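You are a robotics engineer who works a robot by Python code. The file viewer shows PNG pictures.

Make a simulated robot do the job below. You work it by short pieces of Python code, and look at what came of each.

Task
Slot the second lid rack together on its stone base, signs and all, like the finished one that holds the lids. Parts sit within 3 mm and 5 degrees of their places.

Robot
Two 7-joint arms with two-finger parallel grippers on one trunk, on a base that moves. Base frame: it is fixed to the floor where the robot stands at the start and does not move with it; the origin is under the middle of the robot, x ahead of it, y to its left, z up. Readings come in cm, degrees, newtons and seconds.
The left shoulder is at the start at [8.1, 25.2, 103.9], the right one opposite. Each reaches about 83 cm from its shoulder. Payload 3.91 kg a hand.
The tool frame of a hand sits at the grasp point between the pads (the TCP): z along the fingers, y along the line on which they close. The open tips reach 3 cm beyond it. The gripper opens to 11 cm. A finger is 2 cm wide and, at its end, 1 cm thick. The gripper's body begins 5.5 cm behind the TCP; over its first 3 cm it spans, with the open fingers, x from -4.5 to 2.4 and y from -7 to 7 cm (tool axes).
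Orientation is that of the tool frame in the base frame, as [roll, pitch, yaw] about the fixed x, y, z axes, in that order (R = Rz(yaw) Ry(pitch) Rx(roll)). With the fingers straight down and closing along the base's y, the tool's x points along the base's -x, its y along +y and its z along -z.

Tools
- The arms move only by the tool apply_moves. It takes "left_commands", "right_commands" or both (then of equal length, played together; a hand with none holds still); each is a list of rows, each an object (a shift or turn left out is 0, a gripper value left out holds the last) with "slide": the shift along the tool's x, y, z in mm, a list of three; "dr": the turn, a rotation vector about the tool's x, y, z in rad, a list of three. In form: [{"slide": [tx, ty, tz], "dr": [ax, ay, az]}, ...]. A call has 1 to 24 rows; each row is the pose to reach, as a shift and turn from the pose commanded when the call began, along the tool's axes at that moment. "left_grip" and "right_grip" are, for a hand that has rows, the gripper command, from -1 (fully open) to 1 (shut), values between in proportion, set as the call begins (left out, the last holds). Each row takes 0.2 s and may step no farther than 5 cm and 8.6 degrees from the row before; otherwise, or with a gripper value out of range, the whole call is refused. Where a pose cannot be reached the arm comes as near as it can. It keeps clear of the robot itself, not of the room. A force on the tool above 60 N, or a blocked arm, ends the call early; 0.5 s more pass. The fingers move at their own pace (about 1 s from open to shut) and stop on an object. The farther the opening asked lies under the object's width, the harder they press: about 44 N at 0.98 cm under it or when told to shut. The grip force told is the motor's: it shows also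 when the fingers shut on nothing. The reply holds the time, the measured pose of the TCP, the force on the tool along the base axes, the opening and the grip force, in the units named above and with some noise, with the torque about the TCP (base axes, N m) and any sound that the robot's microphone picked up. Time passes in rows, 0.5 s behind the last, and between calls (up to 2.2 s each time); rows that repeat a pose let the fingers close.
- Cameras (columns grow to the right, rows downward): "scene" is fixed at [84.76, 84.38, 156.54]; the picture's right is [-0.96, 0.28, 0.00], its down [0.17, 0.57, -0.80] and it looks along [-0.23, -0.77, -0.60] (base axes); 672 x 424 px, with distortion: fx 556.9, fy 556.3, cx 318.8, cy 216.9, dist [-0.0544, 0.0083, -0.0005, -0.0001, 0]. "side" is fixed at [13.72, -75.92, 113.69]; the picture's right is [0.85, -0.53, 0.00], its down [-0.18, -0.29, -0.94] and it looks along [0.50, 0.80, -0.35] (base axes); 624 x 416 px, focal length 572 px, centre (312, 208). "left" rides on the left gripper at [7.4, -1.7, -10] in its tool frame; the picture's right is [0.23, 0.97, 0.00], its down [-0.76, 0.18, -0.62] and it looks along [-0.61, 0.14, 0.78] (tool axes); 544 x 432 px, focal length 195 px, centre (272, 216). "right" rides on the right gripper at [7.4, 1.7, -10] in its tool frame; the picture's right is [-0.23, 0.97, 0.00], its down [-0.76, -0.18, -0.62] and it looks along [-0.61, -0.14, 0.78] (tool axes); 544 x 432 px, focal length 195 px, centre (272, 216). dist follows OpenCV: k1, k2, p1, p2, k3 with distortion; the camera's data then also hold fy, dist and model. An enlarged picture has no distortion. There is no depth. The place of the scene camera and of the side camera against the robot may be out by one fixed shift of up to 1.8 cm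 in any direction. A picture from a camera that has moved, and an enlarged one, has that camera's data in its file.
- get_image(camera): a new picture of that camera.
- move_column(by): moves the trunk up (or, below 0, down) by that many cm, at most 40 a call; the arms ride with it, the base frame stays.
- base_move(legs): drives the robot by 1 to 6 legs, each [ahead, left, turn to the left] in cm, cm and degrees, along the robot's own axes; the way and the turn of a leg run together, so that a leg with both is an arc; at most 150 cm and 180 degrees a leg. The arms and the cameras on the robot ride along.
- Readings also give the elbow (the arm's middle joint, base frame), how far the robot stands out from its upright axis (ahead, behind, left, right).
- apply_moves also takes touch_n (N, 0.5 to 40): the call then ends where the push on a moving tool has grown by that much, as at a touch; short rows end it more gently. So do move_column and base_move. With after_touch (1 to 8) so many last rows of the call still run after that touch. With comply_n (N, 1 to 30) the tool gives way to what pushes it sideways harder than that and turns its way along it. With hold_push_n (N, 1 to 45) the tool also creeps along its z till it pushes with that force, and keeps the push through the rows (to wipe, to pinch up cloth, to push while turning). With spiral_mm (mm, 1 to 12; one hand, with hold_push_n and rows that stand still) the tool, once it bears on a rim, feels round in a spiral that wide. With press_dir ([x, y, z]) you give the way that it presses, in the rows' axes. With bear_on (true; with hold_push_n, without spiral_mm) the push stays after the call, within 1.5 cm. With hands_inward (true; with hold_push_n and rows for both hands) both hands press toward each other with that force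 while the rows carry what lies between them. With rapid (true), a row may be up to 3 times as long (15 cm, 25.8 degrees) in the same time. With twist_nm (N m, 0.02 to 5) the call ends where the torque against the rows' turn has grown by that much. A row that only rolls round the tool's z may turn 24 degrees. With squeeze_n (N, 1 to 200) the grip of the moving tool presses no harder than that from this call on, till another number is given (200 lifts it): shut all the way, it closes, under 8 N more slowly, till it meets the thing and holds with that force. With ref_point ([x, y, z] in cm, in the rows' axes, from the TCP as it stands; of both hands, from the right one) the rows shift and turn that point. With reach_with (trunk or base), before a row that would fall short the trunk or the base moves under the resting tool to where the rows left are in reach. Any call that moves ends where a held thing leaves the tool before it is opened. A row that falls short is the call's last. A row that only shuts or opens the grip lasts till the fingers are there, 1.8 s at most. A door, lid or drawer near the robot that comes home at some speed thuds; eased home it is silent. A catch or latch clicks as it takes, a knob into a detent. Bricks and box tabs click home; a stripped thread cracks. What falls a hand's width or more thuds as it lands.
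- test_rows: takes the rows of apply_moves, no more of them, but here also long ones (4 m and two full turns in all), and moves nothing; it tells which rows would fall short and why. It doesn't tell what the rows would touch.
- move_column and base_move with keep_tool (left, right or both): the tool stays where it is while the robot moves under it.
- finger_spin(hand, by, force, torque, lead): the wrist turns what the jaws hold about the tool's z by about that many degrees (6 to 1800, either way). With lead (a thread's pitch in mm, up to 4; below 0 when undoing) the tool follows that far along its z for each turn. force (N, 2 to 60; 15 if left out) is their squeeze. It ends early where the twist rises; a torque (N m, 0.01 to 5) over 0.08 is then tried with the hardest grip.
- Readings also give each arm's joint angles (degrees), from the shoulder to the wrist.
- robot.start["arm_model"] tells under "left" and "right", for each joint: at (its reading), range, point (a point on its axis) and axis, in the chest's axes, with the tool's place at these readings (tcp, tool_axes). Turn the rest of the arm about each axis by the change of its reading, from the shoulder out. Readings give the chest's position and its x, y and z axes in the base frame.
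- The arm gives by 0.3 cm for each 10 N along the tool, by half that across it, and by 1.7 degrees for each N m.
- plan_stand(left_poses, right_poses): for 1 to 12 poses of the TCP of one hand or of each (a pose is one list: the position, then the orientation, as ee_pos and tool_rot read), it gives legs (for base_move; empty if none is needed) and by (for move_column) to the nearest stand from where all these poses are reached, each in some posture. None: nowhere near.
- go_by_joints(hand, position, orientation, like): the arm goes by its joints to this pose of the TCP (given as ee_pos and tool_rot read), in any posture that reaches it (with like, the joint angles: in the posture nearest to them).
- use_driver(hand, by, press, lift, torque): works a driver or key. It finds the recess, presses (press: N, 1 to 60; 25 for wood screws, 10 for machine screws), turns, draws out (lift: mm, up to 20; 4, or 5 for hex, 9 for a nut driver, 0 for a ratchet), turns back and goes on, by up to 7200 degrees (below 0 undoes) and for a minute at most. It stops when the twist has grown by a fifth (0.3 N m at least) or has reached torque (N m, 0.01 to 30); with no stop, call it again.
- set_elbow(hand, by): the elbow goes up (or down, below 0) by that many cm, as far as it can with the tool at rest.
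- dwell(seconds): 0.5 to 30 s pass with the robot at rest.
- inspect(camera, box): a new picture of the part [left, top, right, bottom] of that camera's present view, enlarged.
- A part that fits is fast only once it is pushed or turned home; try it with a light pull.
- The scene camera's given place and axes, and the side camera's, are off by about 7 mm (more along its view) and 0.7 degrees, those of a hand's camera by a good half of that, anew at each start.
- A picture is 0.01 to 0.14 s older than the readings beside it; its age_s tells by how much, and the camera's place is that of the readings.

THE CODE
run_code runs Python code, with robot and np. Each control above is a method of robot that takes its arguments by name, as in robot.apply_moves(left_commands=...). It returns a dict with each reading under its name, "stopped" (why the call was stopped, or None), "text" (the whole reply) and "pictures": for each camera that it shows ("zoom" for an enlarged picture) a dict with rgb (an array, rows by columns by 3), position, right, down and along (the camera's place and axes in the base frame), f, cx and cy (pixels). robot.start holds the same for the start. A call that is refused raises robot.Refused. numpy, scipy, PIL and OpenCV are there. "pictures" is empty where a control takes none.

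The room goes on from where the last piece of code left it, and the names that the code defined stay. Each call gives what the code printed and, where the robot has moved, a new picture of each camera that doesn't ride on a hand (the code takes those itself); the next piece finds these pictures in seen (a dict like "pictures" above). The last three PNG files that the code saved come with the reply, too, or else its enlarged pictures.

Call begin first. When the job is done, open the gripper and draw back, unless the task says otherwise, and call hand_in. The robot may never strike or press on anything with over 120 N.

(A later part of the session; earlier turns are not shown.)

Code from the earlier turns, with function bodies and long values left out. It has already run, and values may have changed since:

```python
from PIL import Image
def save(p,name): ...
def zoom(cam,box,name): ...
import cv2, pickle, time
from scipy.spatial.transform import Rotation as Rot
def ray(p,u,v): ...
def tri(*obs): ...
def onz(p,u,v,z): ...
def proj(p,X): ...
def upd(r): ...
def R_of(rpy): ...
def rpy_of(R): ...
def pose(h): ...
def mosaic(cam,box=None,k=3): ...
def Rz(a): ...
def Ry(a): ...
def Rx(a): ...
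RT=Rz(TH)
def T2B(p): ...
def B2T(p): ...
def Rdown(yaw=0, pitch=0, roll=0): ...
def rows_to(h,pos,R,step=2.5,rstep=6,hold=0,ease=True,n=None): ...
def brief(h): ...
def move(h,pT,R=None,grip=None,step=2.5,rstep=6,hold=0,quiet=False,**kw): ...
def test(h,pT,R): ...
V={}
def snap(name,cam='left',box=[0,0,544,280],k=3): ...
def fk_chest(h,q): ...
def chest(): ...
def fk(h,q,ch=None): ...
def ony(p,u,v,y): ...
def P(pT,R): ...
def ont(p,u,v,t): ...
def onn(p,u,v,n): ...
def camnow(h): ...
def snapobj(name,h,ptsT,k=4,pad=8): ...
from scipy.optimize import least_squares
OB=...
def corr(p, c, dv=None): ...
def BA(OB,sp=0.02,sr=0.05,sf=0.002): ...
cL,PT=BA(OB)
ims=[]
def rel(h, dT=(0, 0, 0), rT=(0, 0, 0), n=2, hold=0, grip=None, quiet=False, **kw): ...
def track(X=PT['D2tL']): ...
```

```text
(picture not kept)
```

```python
OB.update({
'TnR':dict(L7=(665,73),L8=(779,116)),'TnL':dict(L7=(681,78),L8=(796,121),L9=(699,831)),
'TfR':dict(L7=(489,884),L8=(479,901)),'TfL':dict(L7=(499,887),L8=(491,905)),
'LnR':dict(L7=(423,56),L8=(429,57),L9=(776,571)),'LnL':dict(L7=(436,59),L8=(446,61),L9=(771,584)),
'LfR':dict(L8=(272,818),L9=(81,383)),'LfL':dict(L7=(352,780),L8=(282,820),L9=(81,399)),
'Tslot1L':dict(L7=(706,246),L9=(640,742)),
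'TslotMR':dict(L8=(540,570),L9=(399,681)),
})
del OB['Tslot1L'],OB['TslotMR']
cL,PT=BA(OB,sp=0.07,sr=0.1,sf=0.001)
for n,X in PT.items(): print(n,X)
z=zoom('scene',[290,185,402,256],'a.png')
```

```text
cam [0.2043, 0.0073, 0.4091, 0.3065, 0.16, 0.1702, 0.0001] sd [0.0605, 0.1285, 0.172, 0.0896, 0.1269, 0.1553, 0.0009]
L1 rms 0.42 max 1.1 [-0.049, -0.022, 0.078, -0.009, 0.04, -0.006]
L2 rms 0.28 max 0.8 [0.141, 0.014, -0.009, 0.028, -0.054, 0.01]
L3 rms 0.4 max 1.3 [-0.071, -0.005, -0.012, 0.001, 0.056, -0.007]
L4 rms 0.45 max 1.0 [-0.04, 0.018, 0.023, 0.007, 0.05, -0.002]
L5 rms 0.39 max 0.9 [0.009, -0.016, -0.192, 0.014, -0.009, 0.025]
L6 rms 0.45 max 1.0 [0.029, -0.027, -0.061, -0.044, -0.001, -0.061]
L7 rms 0.59 max 4.1 [0.0, 0.059, 0.088, 0.022, 0.016, 0.015]
L8 rms 0.53 max 2.3 [-0.034, 0.024, -0.044, 0.049, 0.028, -0.023]
L9 rms 0.55 max 3.2 [0.096, -0.035, 0.051, -0.019, -0.125, 0.009]
C_NR [47.44  9.54 74.23]
C_NL [48.4  34.98 74.32]
C_FL [62.77 34.45 74.27]
C_FR [61.79  8.98 74.2 ]
GN_Rn [49.09 10.19 74.27]
GN_Rf [49.7  10.19 74.35]
GN_Ln [50.03 34.22 74.34]
GN_Lf [50.61 34.21 74.32]
GF_Rn [59.56  9.8  74.33]
GF_Rf [60.18  9.78 74.32]
GF_Ln [60.49 33.8  74.35]
GF_Lf [61.08 33.8  74.29]
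H_NR [ 38.19 -14.11  74.28]
H_FR [ 64.34 -14.48  74.2 ]
g1nR [ 38.75 -12.79  74.27]
g1nL [ 38.81 -12.23  74.23]
g1fR [ 63.88 -13.17  73.96]
g1fL [ 63.86 -12.56  74.01]
g2nR [38.79 -8.53 74.26]
g2nL [38.8  -7.91 74.33]
g2fR [63.87 -8.81 74.12]
g2fL [63.8  -8.22 74.27]
g4nR [38.91  0.06 74.23]
g4nL [38.95  0.7  74.35]
g4fR [63.93 -0.21 74.23]
g4fL [63.91  0.36 74.22]
D1tR [ 44.57 -12.81  82.46]
D1tL [ 44.58 -12.35  82.5 ]
D1lR [ 57.93 -12.98  77.65]
D1lL [ 57.9  -12.52  77.63]
D2lR [44.63 -8.52 77.68]
D2lL [44.63 -8.05 77.7 ]
D2tR [57.97 -8.66 82.48]
D2tL [57.97 -8.21 82.46]
D3tR [44.75  0.07 84.03]
D3tL [44.74  0.54 84.05]
D3lR [58.06 -0.09 79.26]
D3lL [58.07  0.39 79.19]
TnR [39.53  4.45 82.76]
TnL [39.54  4.89 82.82]
TfR [63.46  4.16 82.76]
TfL [63.39  4.62 82.91]
LnR [39.46 -4.15 79.1 ]
LnL [39.46 -3.69 79.16]
LfR [63.34 -4.38 78.88]
LfL [63.3  -3.97 79.03]
at 61 s; pictures: a.png
```

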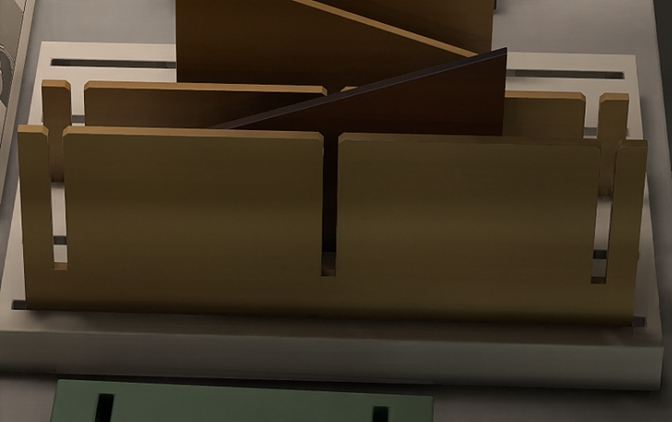

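```python
from scipy.ndimage import map_coordinates, gaussian_filter
def inpoly(poly,pts):
    x,y=pts[:,0][:,None],pts[:,1][:,None];a=poly;b=np.roll(poly,-1,0)
    c=((a[:,1]>y)!=(b[:,1]>y))&(x<(b[:,0]-a[:,0])*(y-a[:,1])/(b[:,1]-a[:,1]+1e-12)+a[:,0])
    return c.sum(1)%2==1
def RV(v): return Rot.from_rotvec(np.radians(v)).as_matrix()
# prism: polygon in local (x,z), thickness along local y ; pose (R,p) in table frame
def prism(poly,th,R,p,edges=True,cross=True,skip=()): return dict(poly=np.array(poly,float),th=th,R=R,p=np.array(p,float),edges=edges,cross=cross,skip=skip)
def rect(x0,x1,z0,z1): return [(x0,z0),(x1,z0),(x1,z1),(x0,z1)]
def pr_edges(o):
    P=o['poly'];Q=np.roll(P,-1,0);E=[]
    for i,(a,b) in enumerate(zip(P,Q)):
        if i in o['skip']: continue
        for s in(-1,1): E.append([[a[0],s*o['th']/2,a[1]],[b[0],s*o['th']/2,b[1]]])
    if o['cross']:
        for a in P: E.append([[a[0],-o['th']/2,a[1]],[a[0],o['th']/2,a[1]]])
    return np.array(E)@o['R'].T+o['p']
def occluded(o,C,X,eps=0.03):
    c=(C-o['p'])@o['R'];x=(X-o['p'])@o['R'];d=c-x;L=np.linalg.norm(d,axis=1);d=d/L[:,None]
    h=o['th']/2-0.004;dy=np.where(abs(d[:,1])<1e-9,1e-9,d[:,1])
    s1=(-h-x[:,1])/dy;s2=(h-x[:,1])/dy;lo=np.maximum(np.minimum(s1,s2),eps);hi=np.minimum(np.maximum(s1,s2),L)
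    ok=hi>lo;out=np.zeros(len(X),bool)
    if ok.any():
        i=np.where(ok)[0]
        for f in(0,0.02,0.06,0.12,0.2,0.3,0.45,0.6,0.8,1):
            q=x[i]+d[i]*(lo[i]+f*(hi[i]-lo[i]))[:,None]
            out[i]|=inpoly(o['poly'],q[:,[0,2]])
    return out
def hand_occ(view,cam):
    if 'tcp' not in view: return []
    Rg=np.stack([view['right'],view['down'],view['along']],1);Rc=np.stack([cam['right'],cam['down'],cam['along']],1)
    c=CAL[view['cam']];M=Rc@RV(c[3:6]).T@Rg.T
    R=M@view['R'];p=cam['position']+M@(view['tcp']-view['position']-Rg@c[:3]);w=view.get('w',11)
    O=[prism(rect(-4.5,2.7,-9,-5.2),15,R,p,False)]
    for s in(-1,1):
        O.append(prism(rect(-1.3,1.3,-0.5,3.2),1.5,R,p+R[:,1]*s*(w/2+0.6),False))
        O.append(prism(rect(-1.6,1.6,-6,-0.5),2.3,R,p+R[:,1]*s*(w/2+1.0),False))
    return O
def samples(E,cam,occ,sp=10,margin=5):
    H,W=cam['rgb'].shape[:2];I=[];S=[]
    C=cam['position']
    for i,(a,b) in enumerate(E):
        if min((a-C)@cam['along'],(b-C)@cam['along'])<0.5: 
            n=60;s=(np.arange(n)+.5)/n;s=s[((a+s[:,None]*(b-a)-C)@cam['along'])>1]
        else:
            uv=proj(cam,[a,b]);l=np.linalg.norm(uv[1]-uv[0])
            if l<2*margin+1: continue
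            n=min(80,max(1,int((l-2*margin)/sp)));mm=margin/l;s=mm+(1-2*mm)*(np.arange(n)+.5)/n
        I+=[i]*len(s);S+=list(s)
    I=np.array(I,int);S=np.array(S);X=E[I,0]+S[:,None]*(E[I,1]-E[I,0]);uv=proj(cam,X)
    ok=(uv[:,0]>8)&(uv[:,0]<W-8)&(uv[:,1]>8)&(uv[:,1]<H-8)
    for o in occ: ok&=~occluded(o,C,X)
    return I[ok],S[ok]
def lin(view):
    if 'lin' not in view: view['lin']=gaussian_filter(np.sqrt(view['rgb'].astype(np.float32)+4)*16,(0.7,0.7,0))
    return view['lin']
def search(view,cam,E,I,S,W,thr=1.2):
    X=E[I,0]+S[:,None]*(E[I,1]-E[I,0]);uv=proj(cam,X);tg=proj(cam,X+1e-3*(E[I,1]-E[I,0]))-uv
    tg/=np.linalg.norm(tg,axis=1)[:,None];nr=np.c_[-tg[:,1],tg[:,0]]
    k=np.arange(-W-1,W+1.01,0.5);a=np.arange(-3,3.1,1)
    pts=uv[:,None,None]+k[None,:,None,None]*nr[:,None,None]+a[None,None,:,None]*tg[:,None,None]
    im=lin(view)
    pr=np.stack([map_coordinates(im[...,c],[pts[...,1],pts[...,0]],order=1,mode='nearest').mean(2) for c in range(3)],-1)
    g=np.linalg.norm(pr[:,2:]-pr[:,:-2],axis=2);kk=k[1:-1]
    pk=(g[:,1:-1]>=g[:,:-2])&(g[:,1:-1]>=g[:,2:])
    sc_=np.where(pk,np.sqrt(g[:,1:-1])*np.exp(-0.5*(kk[1:-1]/(0.7*W))**2),0);j=sc_.argmax(1)+1;r=np.arange(len(j))
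    g0,g1,g2=g[r,j-1],g[r,j],g[r,j+1];off=kk[j]+0.25*(g0-g2)/np.minimum(g0-2*g1+g2,-1e-6)
    ok=(sc_.max(1)>0)&(g1>thr)
    return I[ok],S[ok],(uv+off[:,None]*nr)[ok],nr[ok]
def efit(model,x0,sig,Ws=(8,5,3,2),sp=10,verbose=True):
    # model(x)-> list of (view,cam,E,occ)
    x0=np.array(x0,float);sig=np.array(sig,float);free=sig>0;x=x0.copy()
    for W in Ws:
        M=[]
        for view,cam,E,occ in model(x):
            I,S=samples(E,cam,occ+hand_occ(view,cam),sp);M.append(search(view,cam,E,I,S,W))
        def res(y,split=False):
            xx=x.copy();xx[free]=y;r=[]
            for (view,cam,E,occ),(I,S,q,nr) in zip(model(xx),M):
                r.append(((proj(cam,E[I,0]+S[:,None]*(E[I,1]-E[I,0]))-q)*nr).sum(1))
            if split: return r
            c=max(0.6,W/4);r=np.concatenate(r);r=np.sign(r)*c*np.sqrt(np.log1p((r/c)**2))
            return np.r_[r/1.0,(y-x0[free])/sig[free]]
        s=least_squares(res,x[free],x_scale=sig[free],max_nfev=15);x[free]=s.x
    sd=np.zeros(len(x));sd[free]=np.sqrt(np.diag(np.linalg.inv(s.jac.T@s.jac)))
    if verbose: print('n/med:',[(len(r),round(float(np.median(abs(r))),2) if len(r) else None) for r in res(s.x,True)])
    return x,sd
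def overlay(view,cam,E,occ,name,crop=None,scale=1,gain=1.3):
    I,S=samples(E,cam,occ+hand_occ(view,cam),sp=5,margin=1);uv=proj(cam,E[I,0]+S[:,None]*(E[I,1]-E[I,0]))
    im=view['rgb'];x0=y0=0
    if crop: x0,y0,x1,y1=crop;im=im[y0:y1,x0:x1]
    im=cv2.resize((255*(im/255.)**(1/gain)).astype(np.uint8),None,fx=scale,fy=scale,interpolation=cv2.INTER_CUBIC)
    for u,v in uv: cv2.circle(im,(int(round(((u-x0+.5)*scale-.5)*8)),int(round(((v-y0+.5)*scale-.5)*8))),7,(255,0,255),-1,cv2.LINE_AA,3)
    Image.fromarray(im).save(name)
CAL={'left':cL,'right':np.zeros(7)}
def loop(pts): 
    pts=np.array(pts,float);return np.stack([pts,np.roll(pts,-1,0)],1)
def base_edges(b):
    # b: n,t,z,yaw,W,L,goffN,goffF,gw,gl,gt
    n,t,z,yaw,W,L,gN,gF,gw,gl,gt=b
    E=[loop([(-W/2,-L/2,0),(W/2,-L/2,0),(W/2,L/2,0),(-W/2,L/2,0)])]
    for g in(gN,gF): E.append(loop([(g-gw/2,gt-gl/2,0),(g+gw/2,gt-gl/2,0),(g+gw/2,gt+gl/2,0),(g-gw/2,gt+gl/2,0)]))
    return np.concatenate(E)@Rz(yaw).T+[n,t,z]
bviews=['L2','L3','L4','L5','L6']
def mdl(x):
    b=x[:11];c=x[11:18];dv=x[18:].reshape(-1,6);E=base_edges(b)
    return [(V[v],corr(V[v],c,dv[i]),E,[]) for i,v in enumerate(bviews)]
x0=np.r_[[55.1,22.0,74.28,-2.2,14.37,25.47,-5.24,5.24,0.6,24.04,0],cL,np.zeros(6*len(bviews))]
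sig=np.r_[[.3,.3,.3,1,.3,.3,.2,.2,.1,.3,.2],[.06,.12,.17,.09,.13,.15,0],np.tile([.07,.07,.07,.1,.1,.1],len(bviews))]
t=time.time();x,sd=efit(mdl,x0,sig,Ws=(10,6,3,2));print(time.time()-t)
print(np.round(x[:18],3).tolist());print(np.round(sd[:18],3).tolist());print(x[18:].reshape(-1,6))
overlay(*mdl(x)[2],'a.png',crop=(100,0,400,220),scale=4)
overlay(*mdl(x)[1],'b.png')
```

```text
n/med: [(461, 0.17), (506, 0.13), (539, 0.11), (506, 0.24), (477, 0.18)]
3.4546945095062256
[55.086, 21.987, 74.352, -2.234, 14.455, 25.525, -5.239, 5.224, 0.583, 24.025, -0.003, 0.206, 0.017, 0.426, 0.262, 0.177, 0.177, 0.0]
[0.037, 0.036, 0.15, 0.134, 0.076, 0.134, 0.028, 0.027, 0.004, 0.127, 0.01, 0.036, 0.078, 0.117, 0.048, 0.09, 0.107, 0.0]
[[ 0.07  0.    0.04 -0.02 -0.07  0.  ]
 [-0.07 -0.02  0.05 -0.06  0.09  0.02]
 [-0.01  0.03  0.05 -0.03  0.06 -0.  ]
 [ 0.01  0.05 -0.12 -0.02  0.02  0.03]
 [ 0.   -0.05 -0.02 -0.05  0.03 -0.06]]
at 61 s; pictures: a.png, b.png
```

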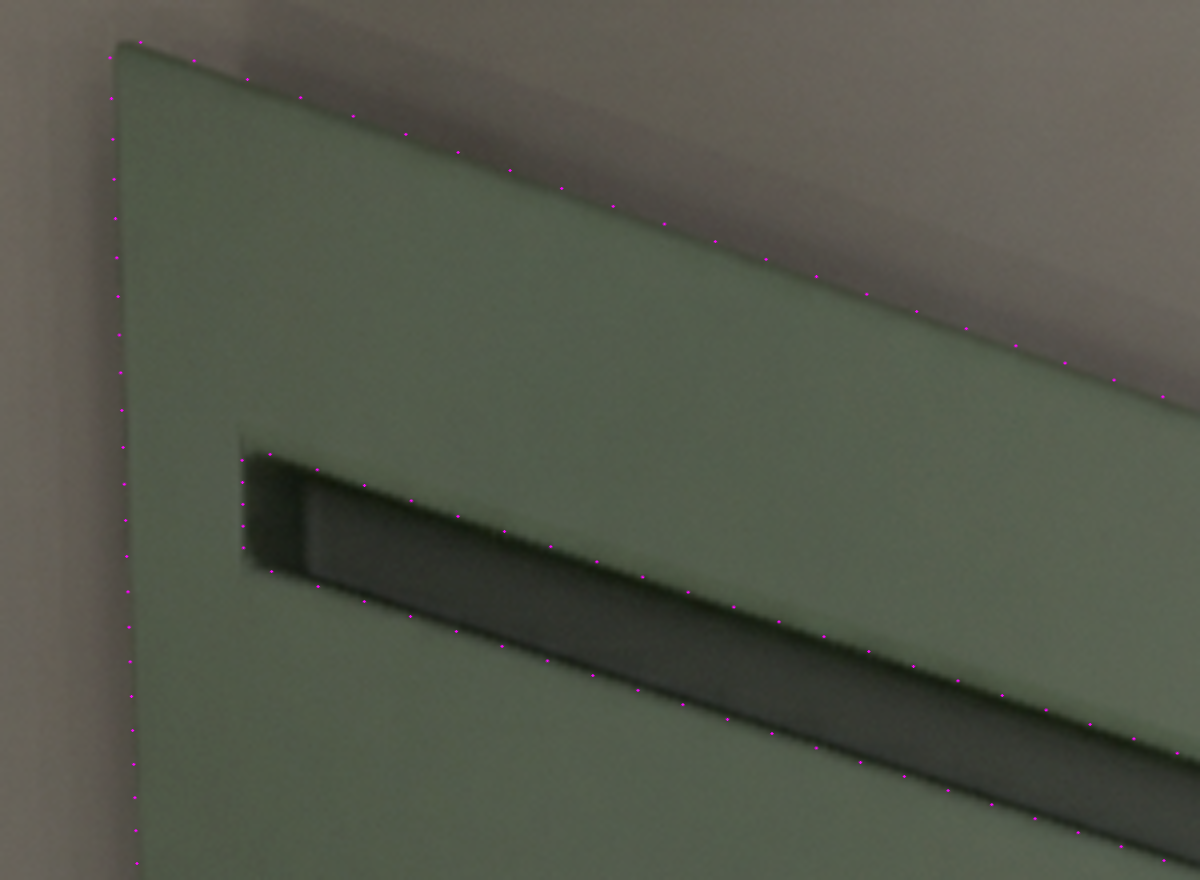

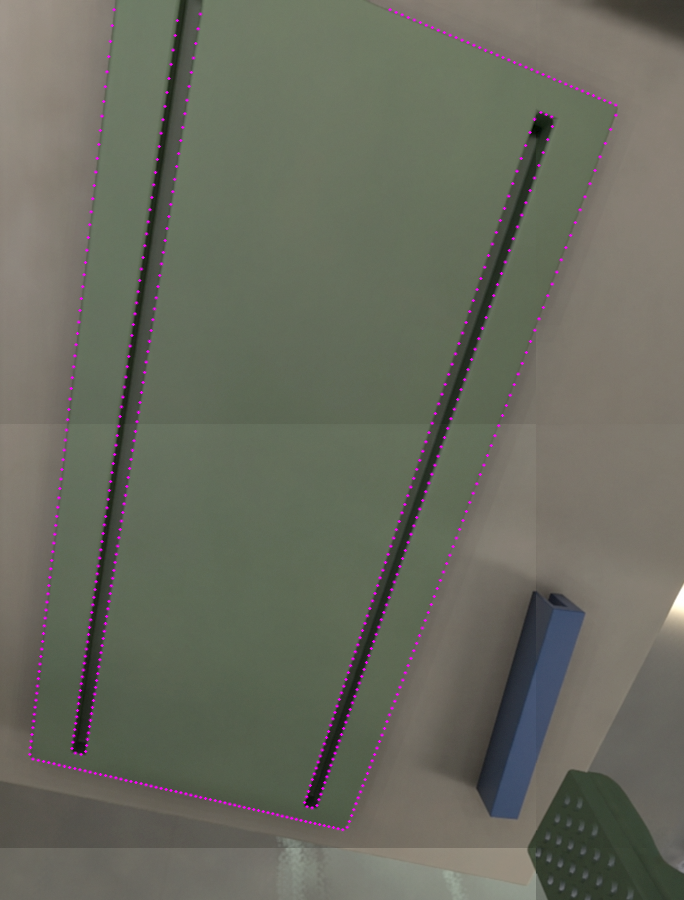

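```python
def rail_poly(L,H,sd,sp,sw,ch=0.15,s0=0):
    # origin: middle of the TOP edge, z down negative
    P=[(-L/2,-H),(L/2,-H),(L/2,0)]
    for c in(sp,s0,-sp):
        P+=[(c+sw/2+ch,0),(c+sw/2,-ch),(c+sw/2,-sd),(c-sw/2,-sd),(c-sw/2,-ch),(c-sw/2-ch,0)]
    return P+[(-L/2,0)]
def div_poly(L,Ht,Hl,sh,sw=0.56,g=5.235,ch=0.15):
    # origin: middle of the BOTTOM edge, tall end at -x
    P=[(-L/2,0)]
    for c in(-g,g): P+=[(c-sw/2-ch,0),(c-sw/2,ch),(c-sw/2,sh),(c+sw/2,sh),(c+sw/2,ch),(c+sw/2+ch,0)]
    return P+[(L/2,0),(L/2,Hl),(-L/2,Ht)]
def slab(n,t,z,yaw,W,L,h):
    return prism(rect(-W/2,W/2,-h,-0.005),L,Rz(yaw),[n,t,z],False)
def holder_edges(hn,ht,hz,hy,W,L,gs,gw,gl):
    E=[loop([(-W/2,-L/2,0),(W/2,-L/2,0),(W/2,L/2,0),(-W/2,L/2,0)])]
    for i in range(-2,3):
        g=i*gs;E.append(loop([(-gl/2,g-gw/2,0),(gl/2,g-gw/2,0),(gl/2,g+gw/2,0),(-gl/2,g+gw/2,0)]))
    return np.concatenate(E)@Rz(hy).T+[hn,ht,hz]
class Par:
    def __init__(s): s.n=[];s.x=[];s.s=[];s.sl={}
    def add(s,name,x,sg):
        x=np.atleast_1d(x);sg=np.broadcast_to(sg,x.shape);s.sl[name]=slice(len(s.x),len(s.x)+len(x));s.x+=list(x);s.s+=list(sg)
    def get(s,x): return {k:np.array(x)[v] for k,v in s.sl.items()}
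def ypr(v): return Rz(v[2])@Ry(v[1])@Rx(v[0])
pp=Par()
pp.add('b',x[:11],[.3,.3,.3,1,.3,.3,.2,.2,.1,.3,.2]);pp.add('c',x[11:18],[.3,.3,.3,.4,.4,.4,0])
pp.add('h',[51.37,-4.07,74.25,-0.7,26.15,20.3,4.3,0.58,25.07],[.3,.3,.3,1,.3,.5,.2,.1,.3])
pp.add('rail',[23.9,0.46,10.7,0.56,6.3,2.5,0],[.3,.05,.2,.1,.5,.5,.2])
pp.add('div',[13.33,0.46,0.46,4.8,1.7],[.3,.05,.05,.3,.3])
pp.add('T',[51.48,4.53,82.8,0,0,-0.7],[.3,.3,.3,3,.3,1]);pp.add('Lo',[51.38,-4.05,79.05,0,0,-0.6],[.3,.3,.3,3,.3,1])
pp.add('D1',[51.25,-12.67,82.48,0,0,-0.7],[.3,.3,.3,3,0,1]);pp.add('D2',[51.3,-8.36,82.47,0,0,179.35],[.3,.3,.3,3,0,1]);pp.add('D3',[51.4,0.23,84.04,0,0,-0.7],[.3,.3,.3,3,0,1])
allv=['L2','L3','L4','L5','L6','L7','L8','L9']
for v in allv: pp.add(v,np.zeros(6),[.07,.07,.07,.1,.1,.1])
def parts(q):
    L,th,sp,sw,sT,sL,s0=q['rail'];O={}
    O['T']=prism(rail_poly(L,9.6,sT,sp,sw,s0=s0),th,ypr(q['T'][3:]),q['T'][:3])
    O['Lo']=prism(rail_poly(L,5.8,sL,sp,sw),th,ypr(q['Lo'][3:]),q['Lo'][:3])
    DL,t1,t3,dh,sh=q['div']
    for k in('D1','D2','D3'):
        Ht=q[k][2]-73.25;P=np.array(div_poly(DL,Ht,Ht-dh,sh));P[:,1]-=Ht
        O[k]=prism(P,t3 if k=='D3' else t1,ypr(q[k][3:]),q[k][:3])
    return O
def mdl(x):
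    q=pp.get(x);Eb=base_edges(q['b']);O=parts(q);h=q['h']
    Eall=np.concatenate([Eb,holder_edges(*h)]+[pr_edges(o) for o in O.values()]);occ=list(O.values())+[slab(*h[:6],2)]
    return [(V[v],corr(V[v],q['c'],q[v]),Eb if v<'L7' else Eall,[] if v<'L7' else occ) for v in allv]
xx=np.array(pp.x)
for v,d in dict(L7=[0,.059,.088,.022,.016,.015],L8=[-.034,.024,-.044,.049,.028,-.023],L9=[.096,-.035,.051,-.019,-.125,.009]).items(): pass
t=time.time();xj,sd=efit(mdl,pp.x,pp.s,Ws=(8,5,4,3,2),sp=14);print(time.time()-t)
Q=pp.get(xj)
for k,v in Q.items(): print(k,np.round(v,3).tolist())
M=mdl(xj)
overlay(*M[5],'a.png',scale=1.4);overlay(*M[7],'b.png',scale=1.4)
```

```text
n/med: [(330, 0.16), (363, 0.14), (398, 0.11), (364, 0.25), (373, 0.18), (910, 0.26), (1034, 0.23), (937, 0.18)]
27.244003772735596
b [55.081, 21.972, 74.285, -2.277, 14.486, 25.583, -5.252, 5.235, 0.584, 24.077, -0.002]
c [0.213, -0.003, 0.391, 0.285, 0.151, 0.211, 0.0]
h [51.325, -4.095, 74.24, -0.784, 26.19, 20.45, 4.299, 0.608, 25.041]
rail [23.838, 0.481, 10.503, 0.603, 6.619, 2.843, 0.01]
div [13.347, 0.478, 0.466, 4.827, 1.786]
T [51.438, 4.513, 82.874, 0.012, -0.005, -0.788]
Lo [51.321, -4.072, 79.091, -0.502, 0.011, -0.797]
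D1 [51.202, -12.695, 82.48, -0.02, 0.0, -0.82]
D2 [51.266, -8.402, 82.475, -0.057, 0.0, 179.264]
D3 [51.385, 0.228, 84.102, -0.078, 0.0, -0.831]
L2 [0.091, -0.001, 0.025, -0.018, -0.085, 0.004]
L3 [-0.077, -0.017, 0.03, -0.035, 0.095, 0.018]
L4 [-0.039, 0.013, 0.033, -0.036, 0.089, -0.005]
L5 [0.011, 0.008, -0.13, -0.029, 0.02, 0.034]
L6 [0.004, -0.059, -0.041, -0.061, 0.021, -0.071]
L7 [-0.023, 0.07, 0.096, 0.027, 0.01, 0.013]
L8 [-0.033, 0.021, -0.051, 0.024, 0.074, 0.021]
L9 [0.082, -0.028, 0.029, -0.07, -0.061, -0.051]
at 61 s; pictures: a.png, b.png
```

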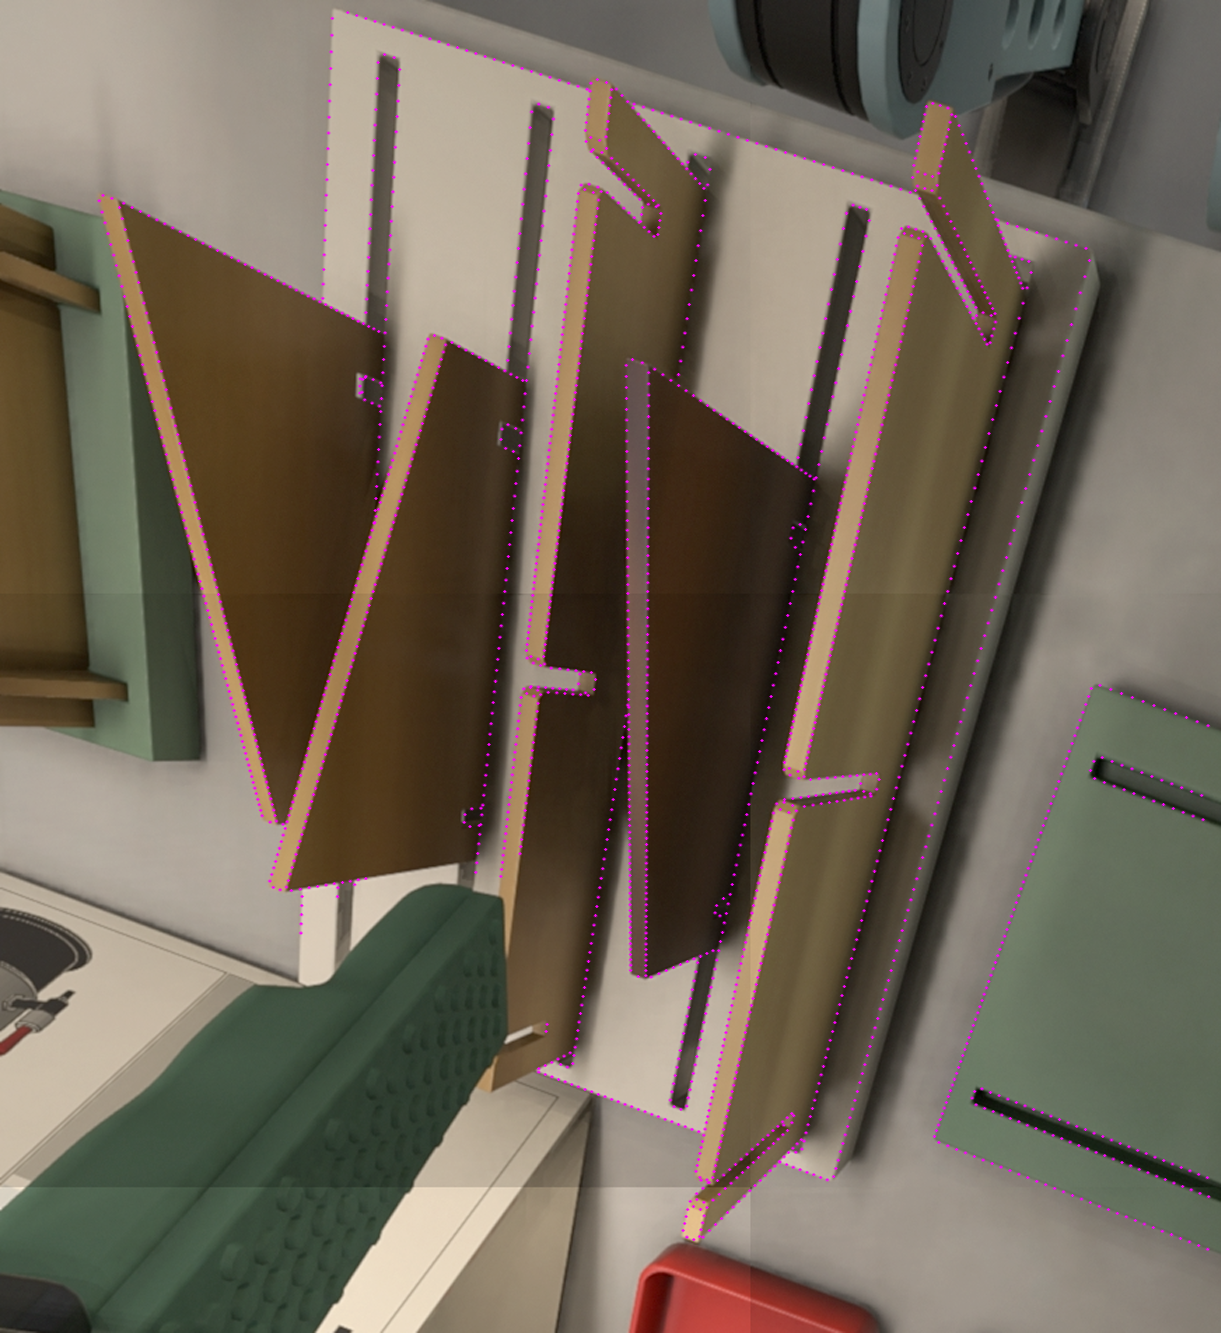

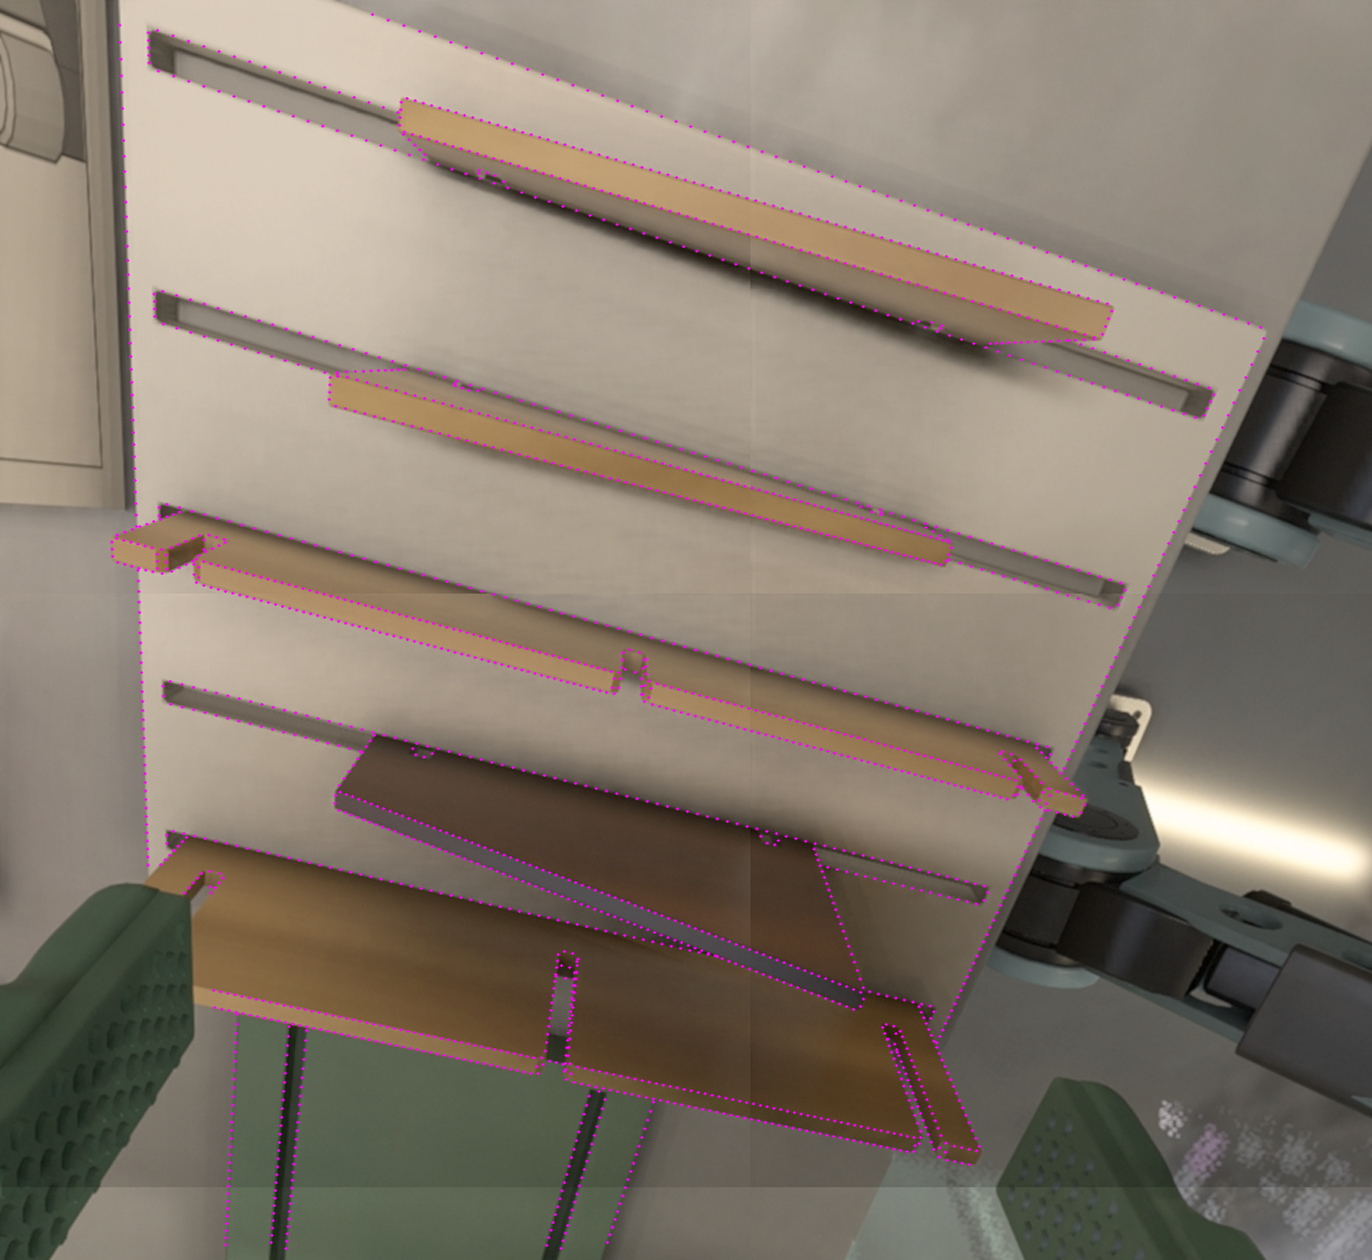

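```python
CAL['left']=cL=Q['c'].copy();BASE=Q['b'].copy();HOLD=Q['h'].copy();PARTS=parts(Q)
# right camera: coarse from points, with holder points known
known={'H_NR':[(V['R1'],860,121)],'H_FR':[(V['R1'],925,600)]}
OR={'aT':dict(R1=(698,377),R2=(838,45),R3=(46,619)),'aT2':dict(R1=(687,380),R2=(817,52),R3=(57,633)),
'aL':dict(R1=(796,584),R2=(885,623),R3=(501,445),R4=(1100,278)),'aL2':dict(R2=(871,626),R3=(507,463),R4=(1089,293)),
'dT':dict(R1=(453,458),R2=(353,205),R4=(472,489)),'dT2':dict(R1=(443,463),R2=(335,211),R4=(469,505)),
'dL':dict(R1=(632,637),R2=(592,712),R3=(615,752),R4=(893,634)),'dL2':dict(R2=(579,715),R4=(888,644)),
'cT':dict(R1=(265,509),R4=(398,793)),'bNL':dict(R1=(763,301),R3=(162,470)),'bFL':dict(R1=(829,545),R2=(916,591),R3=(526,340)),
'bl1':dict(R1=(774,567),R2=(857,578),R3=(452,496),R4=(1038,276)),'bl2':dict(R1=(779,586),R2=(863,616),R3=(491,483),R4=(1074,299)),
'bl3':dict(R1=(625,604),R2=(586,652),R3=(561,748),R4=(848,592)),'bl4':dict(R1=(631,621),R2=(598,686),R3=(594,740),R4=(879,606)),
'r1':dict(R2=(315,725),R4=(712,825)),'r2':dict(R3=(672,929),R4=(742,832)),'r3':dict(R3=(641,938),R4=(712,825)),
'TL':dict(R1=(740,405),R2=(897,112),R3=(66,556)),'LoL':dict(R1=(811,566),R2=(917,579),R3=(447,414),R4=(1102,199))}
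cR,PR=BA(OR,sp=0.07,sr=0.1,sf=0.0005)
for n,X in PR.items(): print(n,X)
```

```text
cam [0.3007, 0.337, 0.8968, -0.257, -0.3818, 0.3993, -0.0001] sd [0.1151, 0.4046, 0.6353, 0.2259, 0.231, 0.3082, 0.0005]
R1 rms 2.23 max 10.5 [0.014, -0.004, 0.039, 0.002, -0.013, 0.089]
R2 rms 0.69 max 2.2 [-0.027, 0.038, 0.011, -0.028, 0.02, -0.076]
R3 rms 0.49 max 1.6 [-0.004, 0.023, 0.009, -0.006, 0.023, 0.034]
R4 rms 0.87 max 3.3 [0.016, -0.076, -0.085, 0.017, -0.034, -0.062]
aT [ 44.44 -22.35  84.44]
aT2 [ 44.44 -22.79  84.45]
aL [ 57.89 -21.96  79.52]
aL2 [ 57.88 -22.44  79.64]
dT [ 44.73 -32.94  85.94]
dT2 [ 44.78 -33.27  86.17]
dL [ 58.34 -32.61  80.82]
dL2 [ 58.11 -32.84  81.47]
cT [ 45.11 -43.68  84.69]
bNL [ 43.68 -20.29  74.17]
bFL [ 58.59 -19.79  74.05]
bl1 [ 56.04 -22.81  80.35]
bl2 [ 57.33 -22.76  80.24]
bl3 [ 56.29 -32.2   80.4 ]
bl4 [ 57.58 -32.2   80.31]
r1 [ 56.45 -42.38  81.07]
r2 [ 57.99 -42.6   80.36]
r3 [ 56.53 -42.54  80.73]
TL [ 45.64 -21.08  83.65]
LoL [ 56.66 -20.75  79.7 ]
at 61 s; pictures: none, as the robot has not moved
```

```python
pf=Par()
pf.add('c',[0.3,0.2,0.4,-0.26,-0.38,0.4,0],[.3,.4,.5,.4,.4,.4,0])
pf.add('f',[51.52,-32.8,74.28,1.7],[.3,.3,0.05,1])
pf.add('z',[9.0,5.2,9.7,11.3],.4);pf.add('dt',[10.5,0,-10.5,0,0,5.24,5.24,0,0,0],.15)
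pf.add('s',[9.45,1.3,5.6,2.8,5.25,-5.25,0],[.3,.2,.3,.5,.3,.3,.1])
rv=['R1','R2','R3','R4']
for v in rv: pf.add(v,np.zeros(6),[.07,.07,.07,.1,.1,.1])
RL,RTH,RSP,RSW=23.84,0.48,10.5,0.6
def rack(q):
    n,t,z,yaw=q['f'];R=Rz(yaw);p=np.array([n,t,z]);zT,zL,zD,zK=q['z'];d=q['dt'];O={}
    O['T']=prism(rail_poly(RL,zT,6.62,RSP,RSW),RTH,R@Rz(90),p+R@[-d[5],d[3],zT])
    O['Lo']=prism(rail_poly(RL,zL,2.84,RSP,RSW),RTH,R@Rz(90),p+R@[d[6],d[4],zL])
    for k,tt,H,dn in(('a',d[0],zD,d[7]),('d',d[1],zK,d[8]),('c',d[2],zD,d[9])):
        O[k]=prism(div_poly(13.35,H,H-4.83,2.4),RTH,R,p+R@[dn,tt,0])
    SL,SW,sz,sh,t1,t2,sn=q['s']
    for k,tt in(('blue',t1),('red',t2)): O[k]=prism(rect(-SL/2,SL/2,-sh,0),SW,R@Rz(90),p+R@[5.24+sn,tt,sz])
    return O
Eh=np.concatenate([holder_edges(*HOLD)]+[pr_edges(o) for o in PARTS.values()]);occh=list(PARTS.values())+[slab(*HOLD[:6],2)]
def mdlf(x):
    q=pf.get(x);O=rack(q);b=BASE.copy();b[:4]=q['f'];CAL['right']=q['c']
    E=np.concatenate([base_edges(b)[:4]]+[pr_edges(o) for o in O.values()]+[Eh])
    lids=[prism([(4.6*np.cos(a),4.6*np.sin(a)) for a in np.arange(12)*np.pi/6],4.5,Rx(90),q['f'][:3]+[0,s*5.25,2.3],False) for s in(-1,1)]
    occ=list(O.values())+[slab(*b[:6],2)]+occh+lids
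    return [(V[v],corr(V[v],q['c'],q[v]),E,occ) for v in rv]
xf,sd=efit(mdlf,pf.x,pf.s,Ws=(14,10,8,5,4,3,2),sp=14)
QF=pf.get(xf)
for k,v in QF.items(): print(k,np.round(v,3).tolist())
M=mdlf(xf);overlay(*M[1],'a.png');overlay(*M[2],'b.png',crop=(0,0,800,1000),scale=1.3);overlay(*M[0],'c.png')
```

```text
n/med: [(681, 0.35), (623, 0.31), (339, 0.4), (457, 0.4)]
c [0.105, -0.028, 0.485, -0.384, -0.543, 0.407, 0.0]
f [51.652, -32.752, 74.157, 1.547]
z [8.715, 5.176, 10.374, 11.615]
dt [10.348, 0.045, -10.512, -0.274, 0.005, 5.757, 4.672, -0.547, -0.566, -0.604]
s [9.422, 1.36, 5.658, 2.946, 5.156, -5.434, -0.284]
R1 [0.192, 0.104, -0.481, -0.175, 0.129, 0.19]
R2 [-0.072, -0.007, 0.316, 0.224, 0.054, -0.107]
R3 [0.027, 0.014, -0.158, -0.36, 0.041, -0.017]
R4 [-0.148, -0.032, 0.33, 0.111, 0.135, -0.106]
at 61 s; pictures: a.png, b.png, c.png
```

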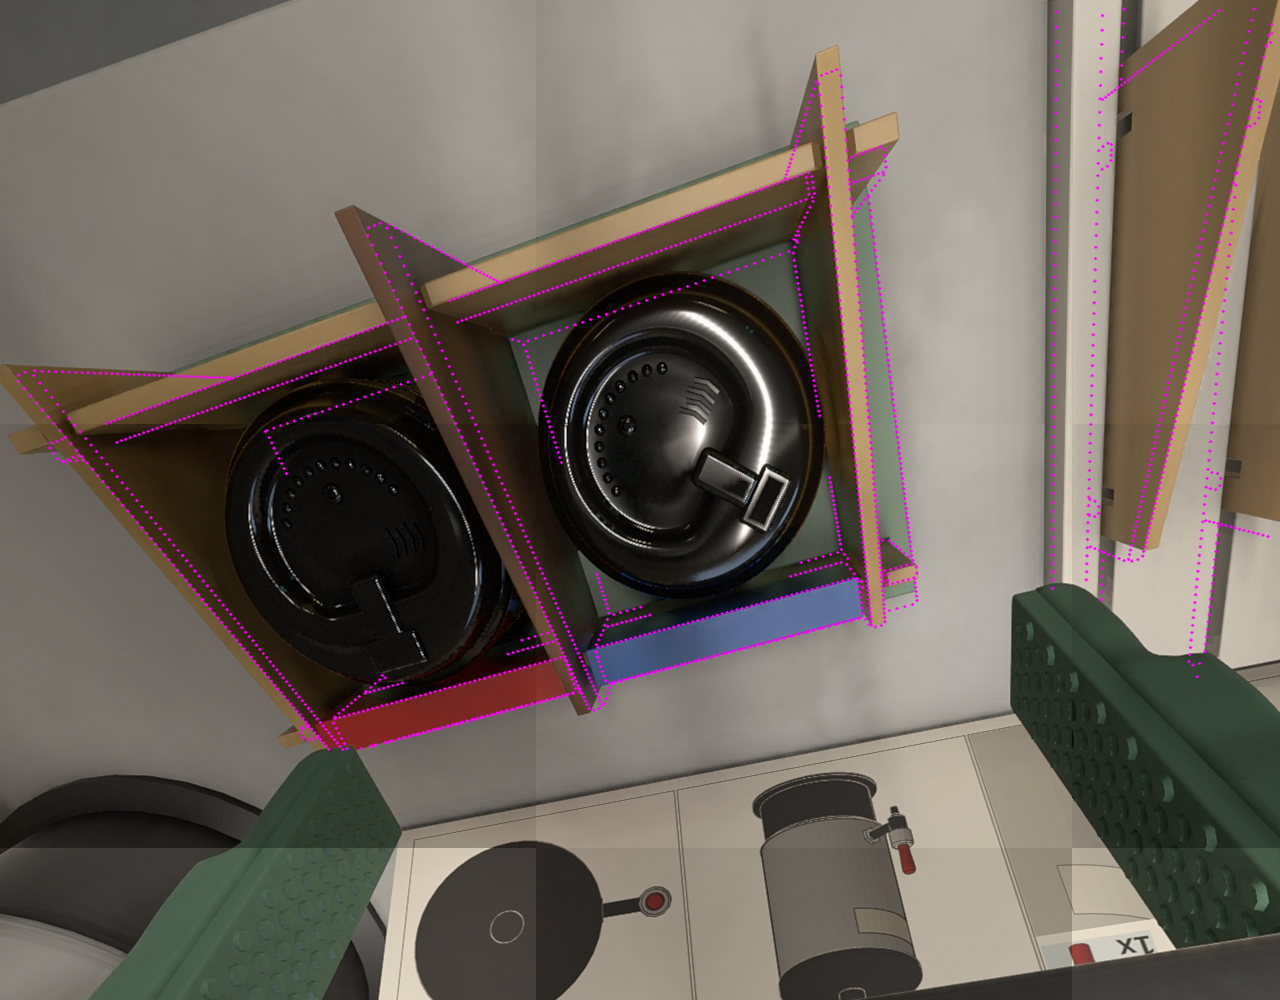

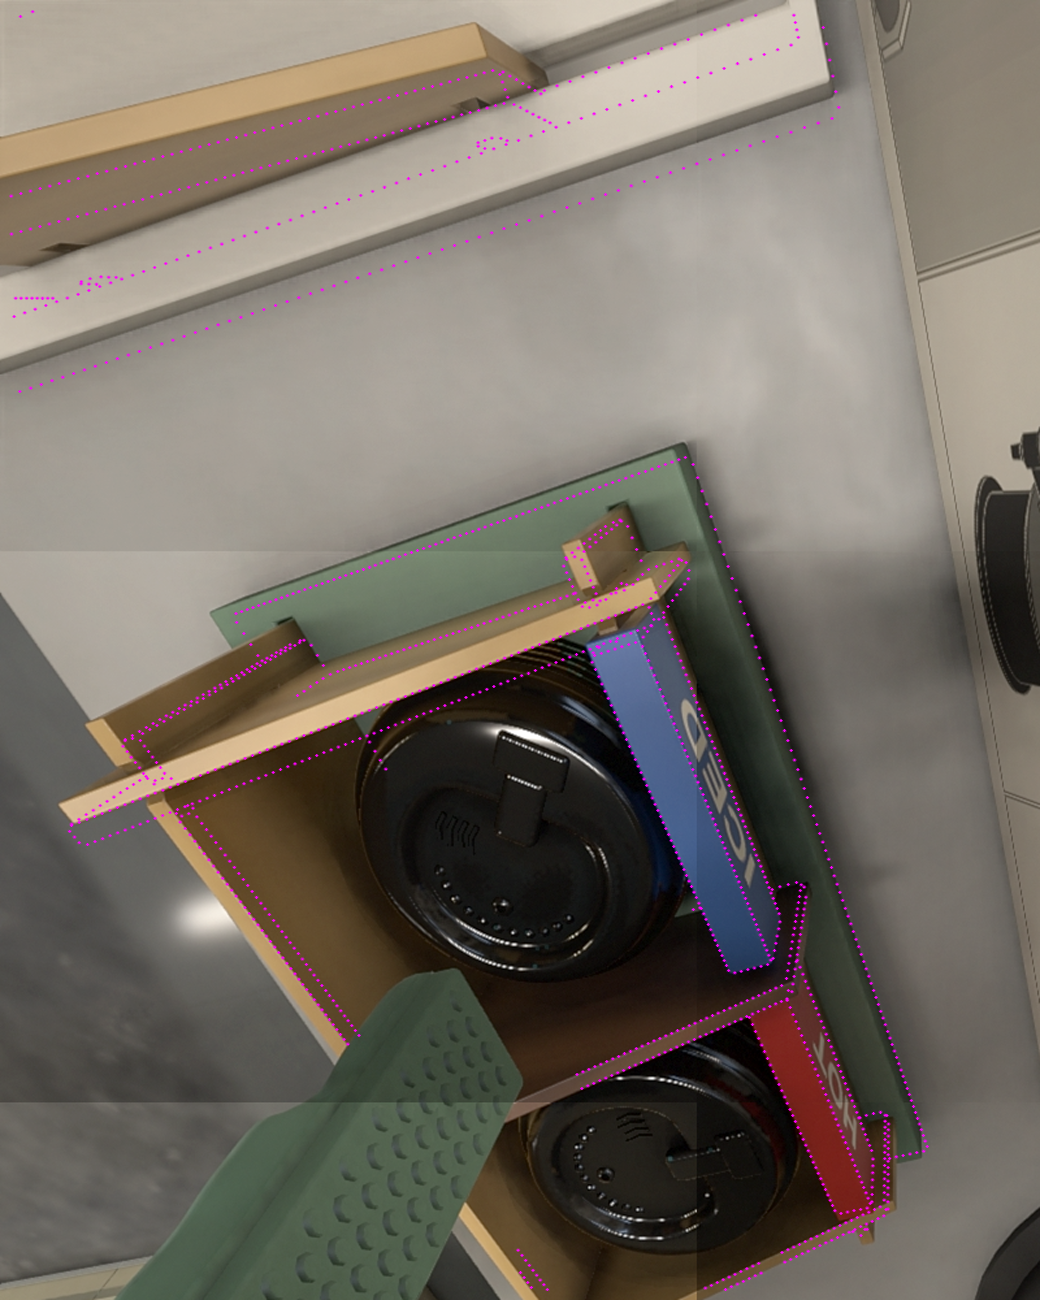

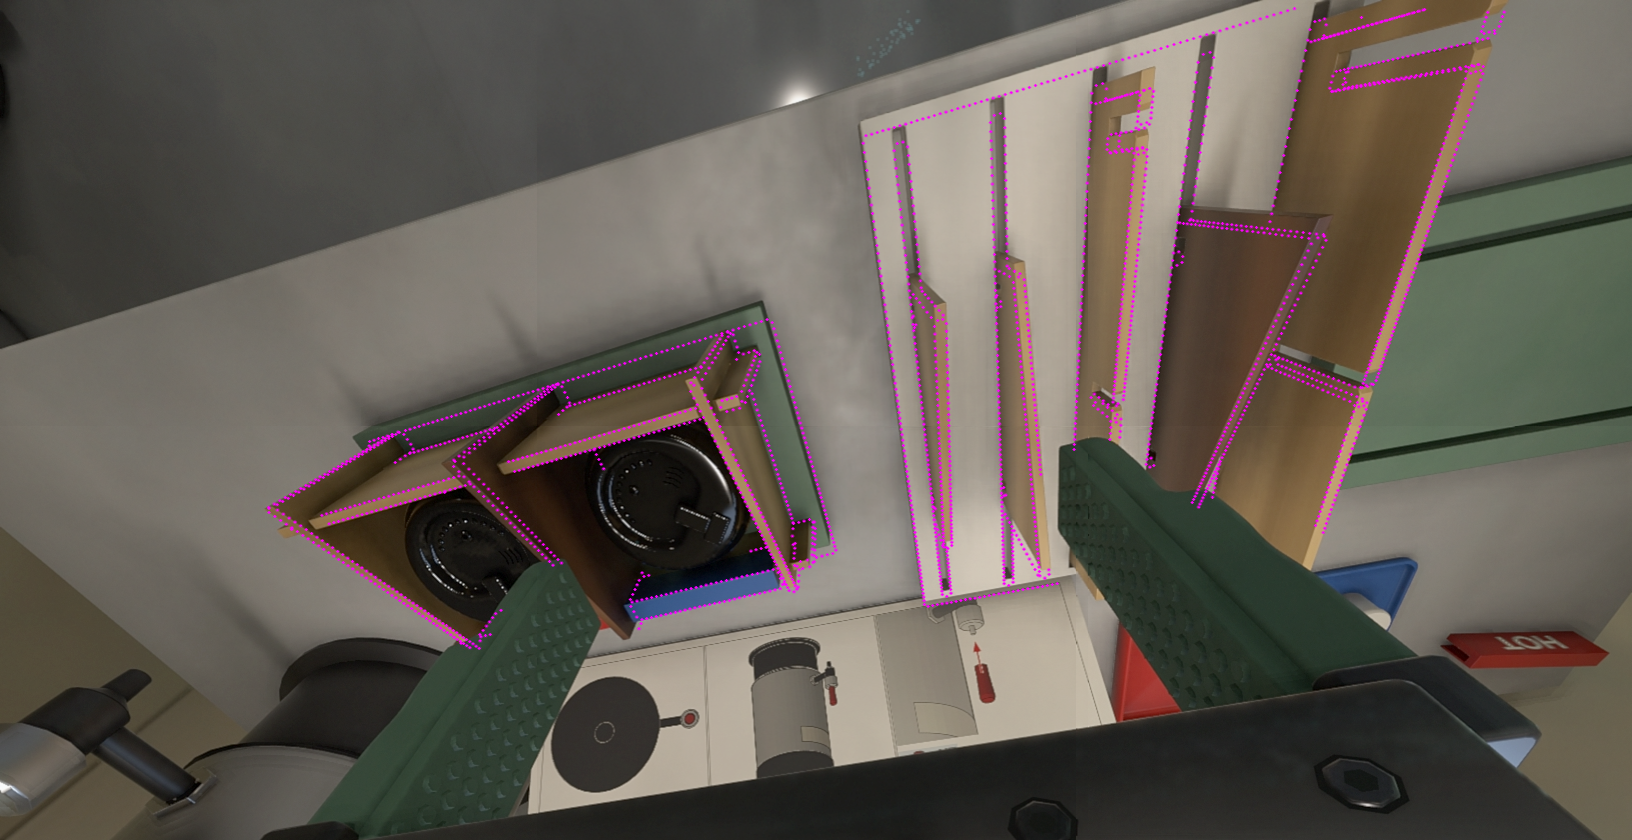

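```python
def BA2(OB,FX,sp=0.07,sr=0.1):
    names=list(OB);views=sorted({v for o in OB.values() for v in o}|{f[1] for f in FX})
    X0=np.array([B2T(tri(*[(V[v],*uv) for v,uv in OB[n].items()])[0]) for n in names])
    def res(x,split=False):
        c=np.r_[x[:6],0];dv=x[6:6+6*len(views)].reshape(-1,6);X=x[6+6*len(views):].reshape(-1,3);r=[]
        for i,v in enumerate(views):
            cam=corr(V[v],c,dv[i]);idx=[j for j,n in enumerate(names) if v in OB[n]]
            P3=[X[j] for j in idx]+[f[0] for f in FX if f[1]==v];P2=[OB[names[j]][v] for j in idx]+[f[2] for f in FX if f[1]==v]
            r.append((proj(cam,P3)-np.array(P2)).ravel())
        if split: return r
        return np.concatenate(r+[(dv[:,:3]/sp).ravel(),(dv[:,3:]/sr).ravel(),c[:3]/0.4,c[3:6]/0.5])
    s=least_squares(res,np.r_[np.zeros(6+6*len(views)),X0.ravel()],loss='soft_l1',x_scale='jac');x=s.x
    dv=x[6:6+6*len(views)].reshape(-1,6)
    print('cam',np.round(x[:6],3).tolist())
    for v,r,d in zip(views,res(x,True),dv): print(v,'med',round(np.median(abs(r)),2),'max',round(abs(r).max(),1),np.round(d,3).tolist())
    return np.r_[x[:6],0],dict(zip(names,x[6+6*len(views):].reshape(-1,3))),dict(zip(views,dv))
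FX=[(PT[n],v,uv) for n,v,uv in[('H_NR','R1',(861,121)),('g1nR','R1',(891,127)),('g1nL','R1',(906,125)),('g1fR','R1',(942,591)),('D1tR','R1',(934,305)),('D1tL','R1',(946,303)),('D1lL','R1',(951,540)),('H_FR','R1',(925,600)),('g2nR','R1',(989,98)),('D2lR','R1',(1010,262)),('D2lL','R1',(1024,260)),('D2tL','R1',(1050,568)),('g4nR','R1',(1202,36)),('LnL','R1',(1155,67)),('D1lR','R2',(1143,549)),('D1lL','R2',(1158,548)),('D1lL','R3',(367,17)),('D1lR','R3',(374,41)),('H_FR','R3',(639,62))]]
cR,PR,DVR=BA2(OR,FX)
for n,X in PR.items(): print(n,X)
```

```text
cam [0.249, 0.094, 1.42, -0.357, -0.364, 0.447]
R1 med 0.65 max 10.4 [0.017, -0.046, 0.041, -0.05, -0.023, 0.044]
R2 med 0.37 max 2.7 [-0.026, 0.021, 0.024, -0.034, 0.033, -0.043]
R3 med 0.54 max 1.8 [-0.012, 0.012, -0.012, -0.021, -0.009, 0.021]
R4 med 0.4 max 3.2 [0.065, -0.004, -0.071, 0.042, -0.051, -0.037]
aT [ 44.57 -22.47  84.06]
aT2 [ 44.57 -22.91  84.07]
aL [ 57.9  -22.1   79.26]
aL2 [ 57.89 -22.57  79.37]
dT [ 44.85 -32.98  85.54]
dT2 [ 44.9  -33.31  85.77]
dL [ 58.34 -32.63  80.56]
dL2 [ 58.1  -32.86  81.21]
cT [ 45.22 -43.67  84.29]
bNL [ 43.84 -20.45  73.9 ]
bFL [ 58.6  -19.96  73.86]
bl1 [ 56.07 -22.94  80.06]
bl2 [ 57.34 -22.89  79.96]
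bl3 [ 56.31 -32.23  80.13]
bl4 [ 57.59 -32.23  80.04]
r1 [ 56.47 -42.31  80.8 ]
r2 [ 57.98 -42.52  80.12]
r3 [ 56.55 -42.46  80.48]
TL [ 45.77 -21.22  83.29]
LoL [ 56.68 -20.9   79.42]
at 61 s; pictures: none, as the robot has not moved
```

```python
x0=np.array(pf.x);x0[pf.sl['c']]=cR;x0[pf.sl['f']]=[51.5,-32.9,74.1,1.7];x0[pf.sl['z']]=[9.1,5.3,10.0,11.6];x0[pf.sl['s']]=[9.4,1.3,5.95,2.9,5.25,-5.25,0]
sg=np.array(pf.s);sg[pf.sl['f']]=[.3,.3,.3,1]
xf,sd=efit(mdlf,x0,sg,Ws=(10,8,5,4,3,2),sp=14)
QF=pf.get(xf)
for k,v in QF.items(): print(k,np.round(v,3).tolist())
M=mdlf(xf);overlay(*M[1],'a.png');overlay(*M[2],'b.png',crop=(0,0,800,1000),scale=1.3)
```

```text
n/med: [(858, 0.35), (886, 0.18), (601, 0.33), (609, 0.17)]
c [0.271, 0.259, 1.46, -0.093, -0.365, 0.264, 0.0]
f [51.545, -33.043, 74.165, 1.895]
z [9.118, 5.323, 9.935, 11.469]
dt [10.47, -0.037, -10.482, -0.015, -0.007, 5.223, 5.27, 0.018, 0.012, 0.024]
s [9.609, 1.303, 5.935, 2.785, 5.368, -5.164, 0.197]
R1 [-0.027, -0.051, 0.038, 0.023, -0.015, -0.058]
R2 [-0.07, -0.036, 0.048, -0.002, 0.046, 0.035]
R3 [0.02, 0.001, -0.037, -0.062, -0.018, -0.011]
R4 [0.121, -0.04, -0.036, 0.012, 0.06, 0.043]
at 61 s; pictures: a.png, b.png
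```

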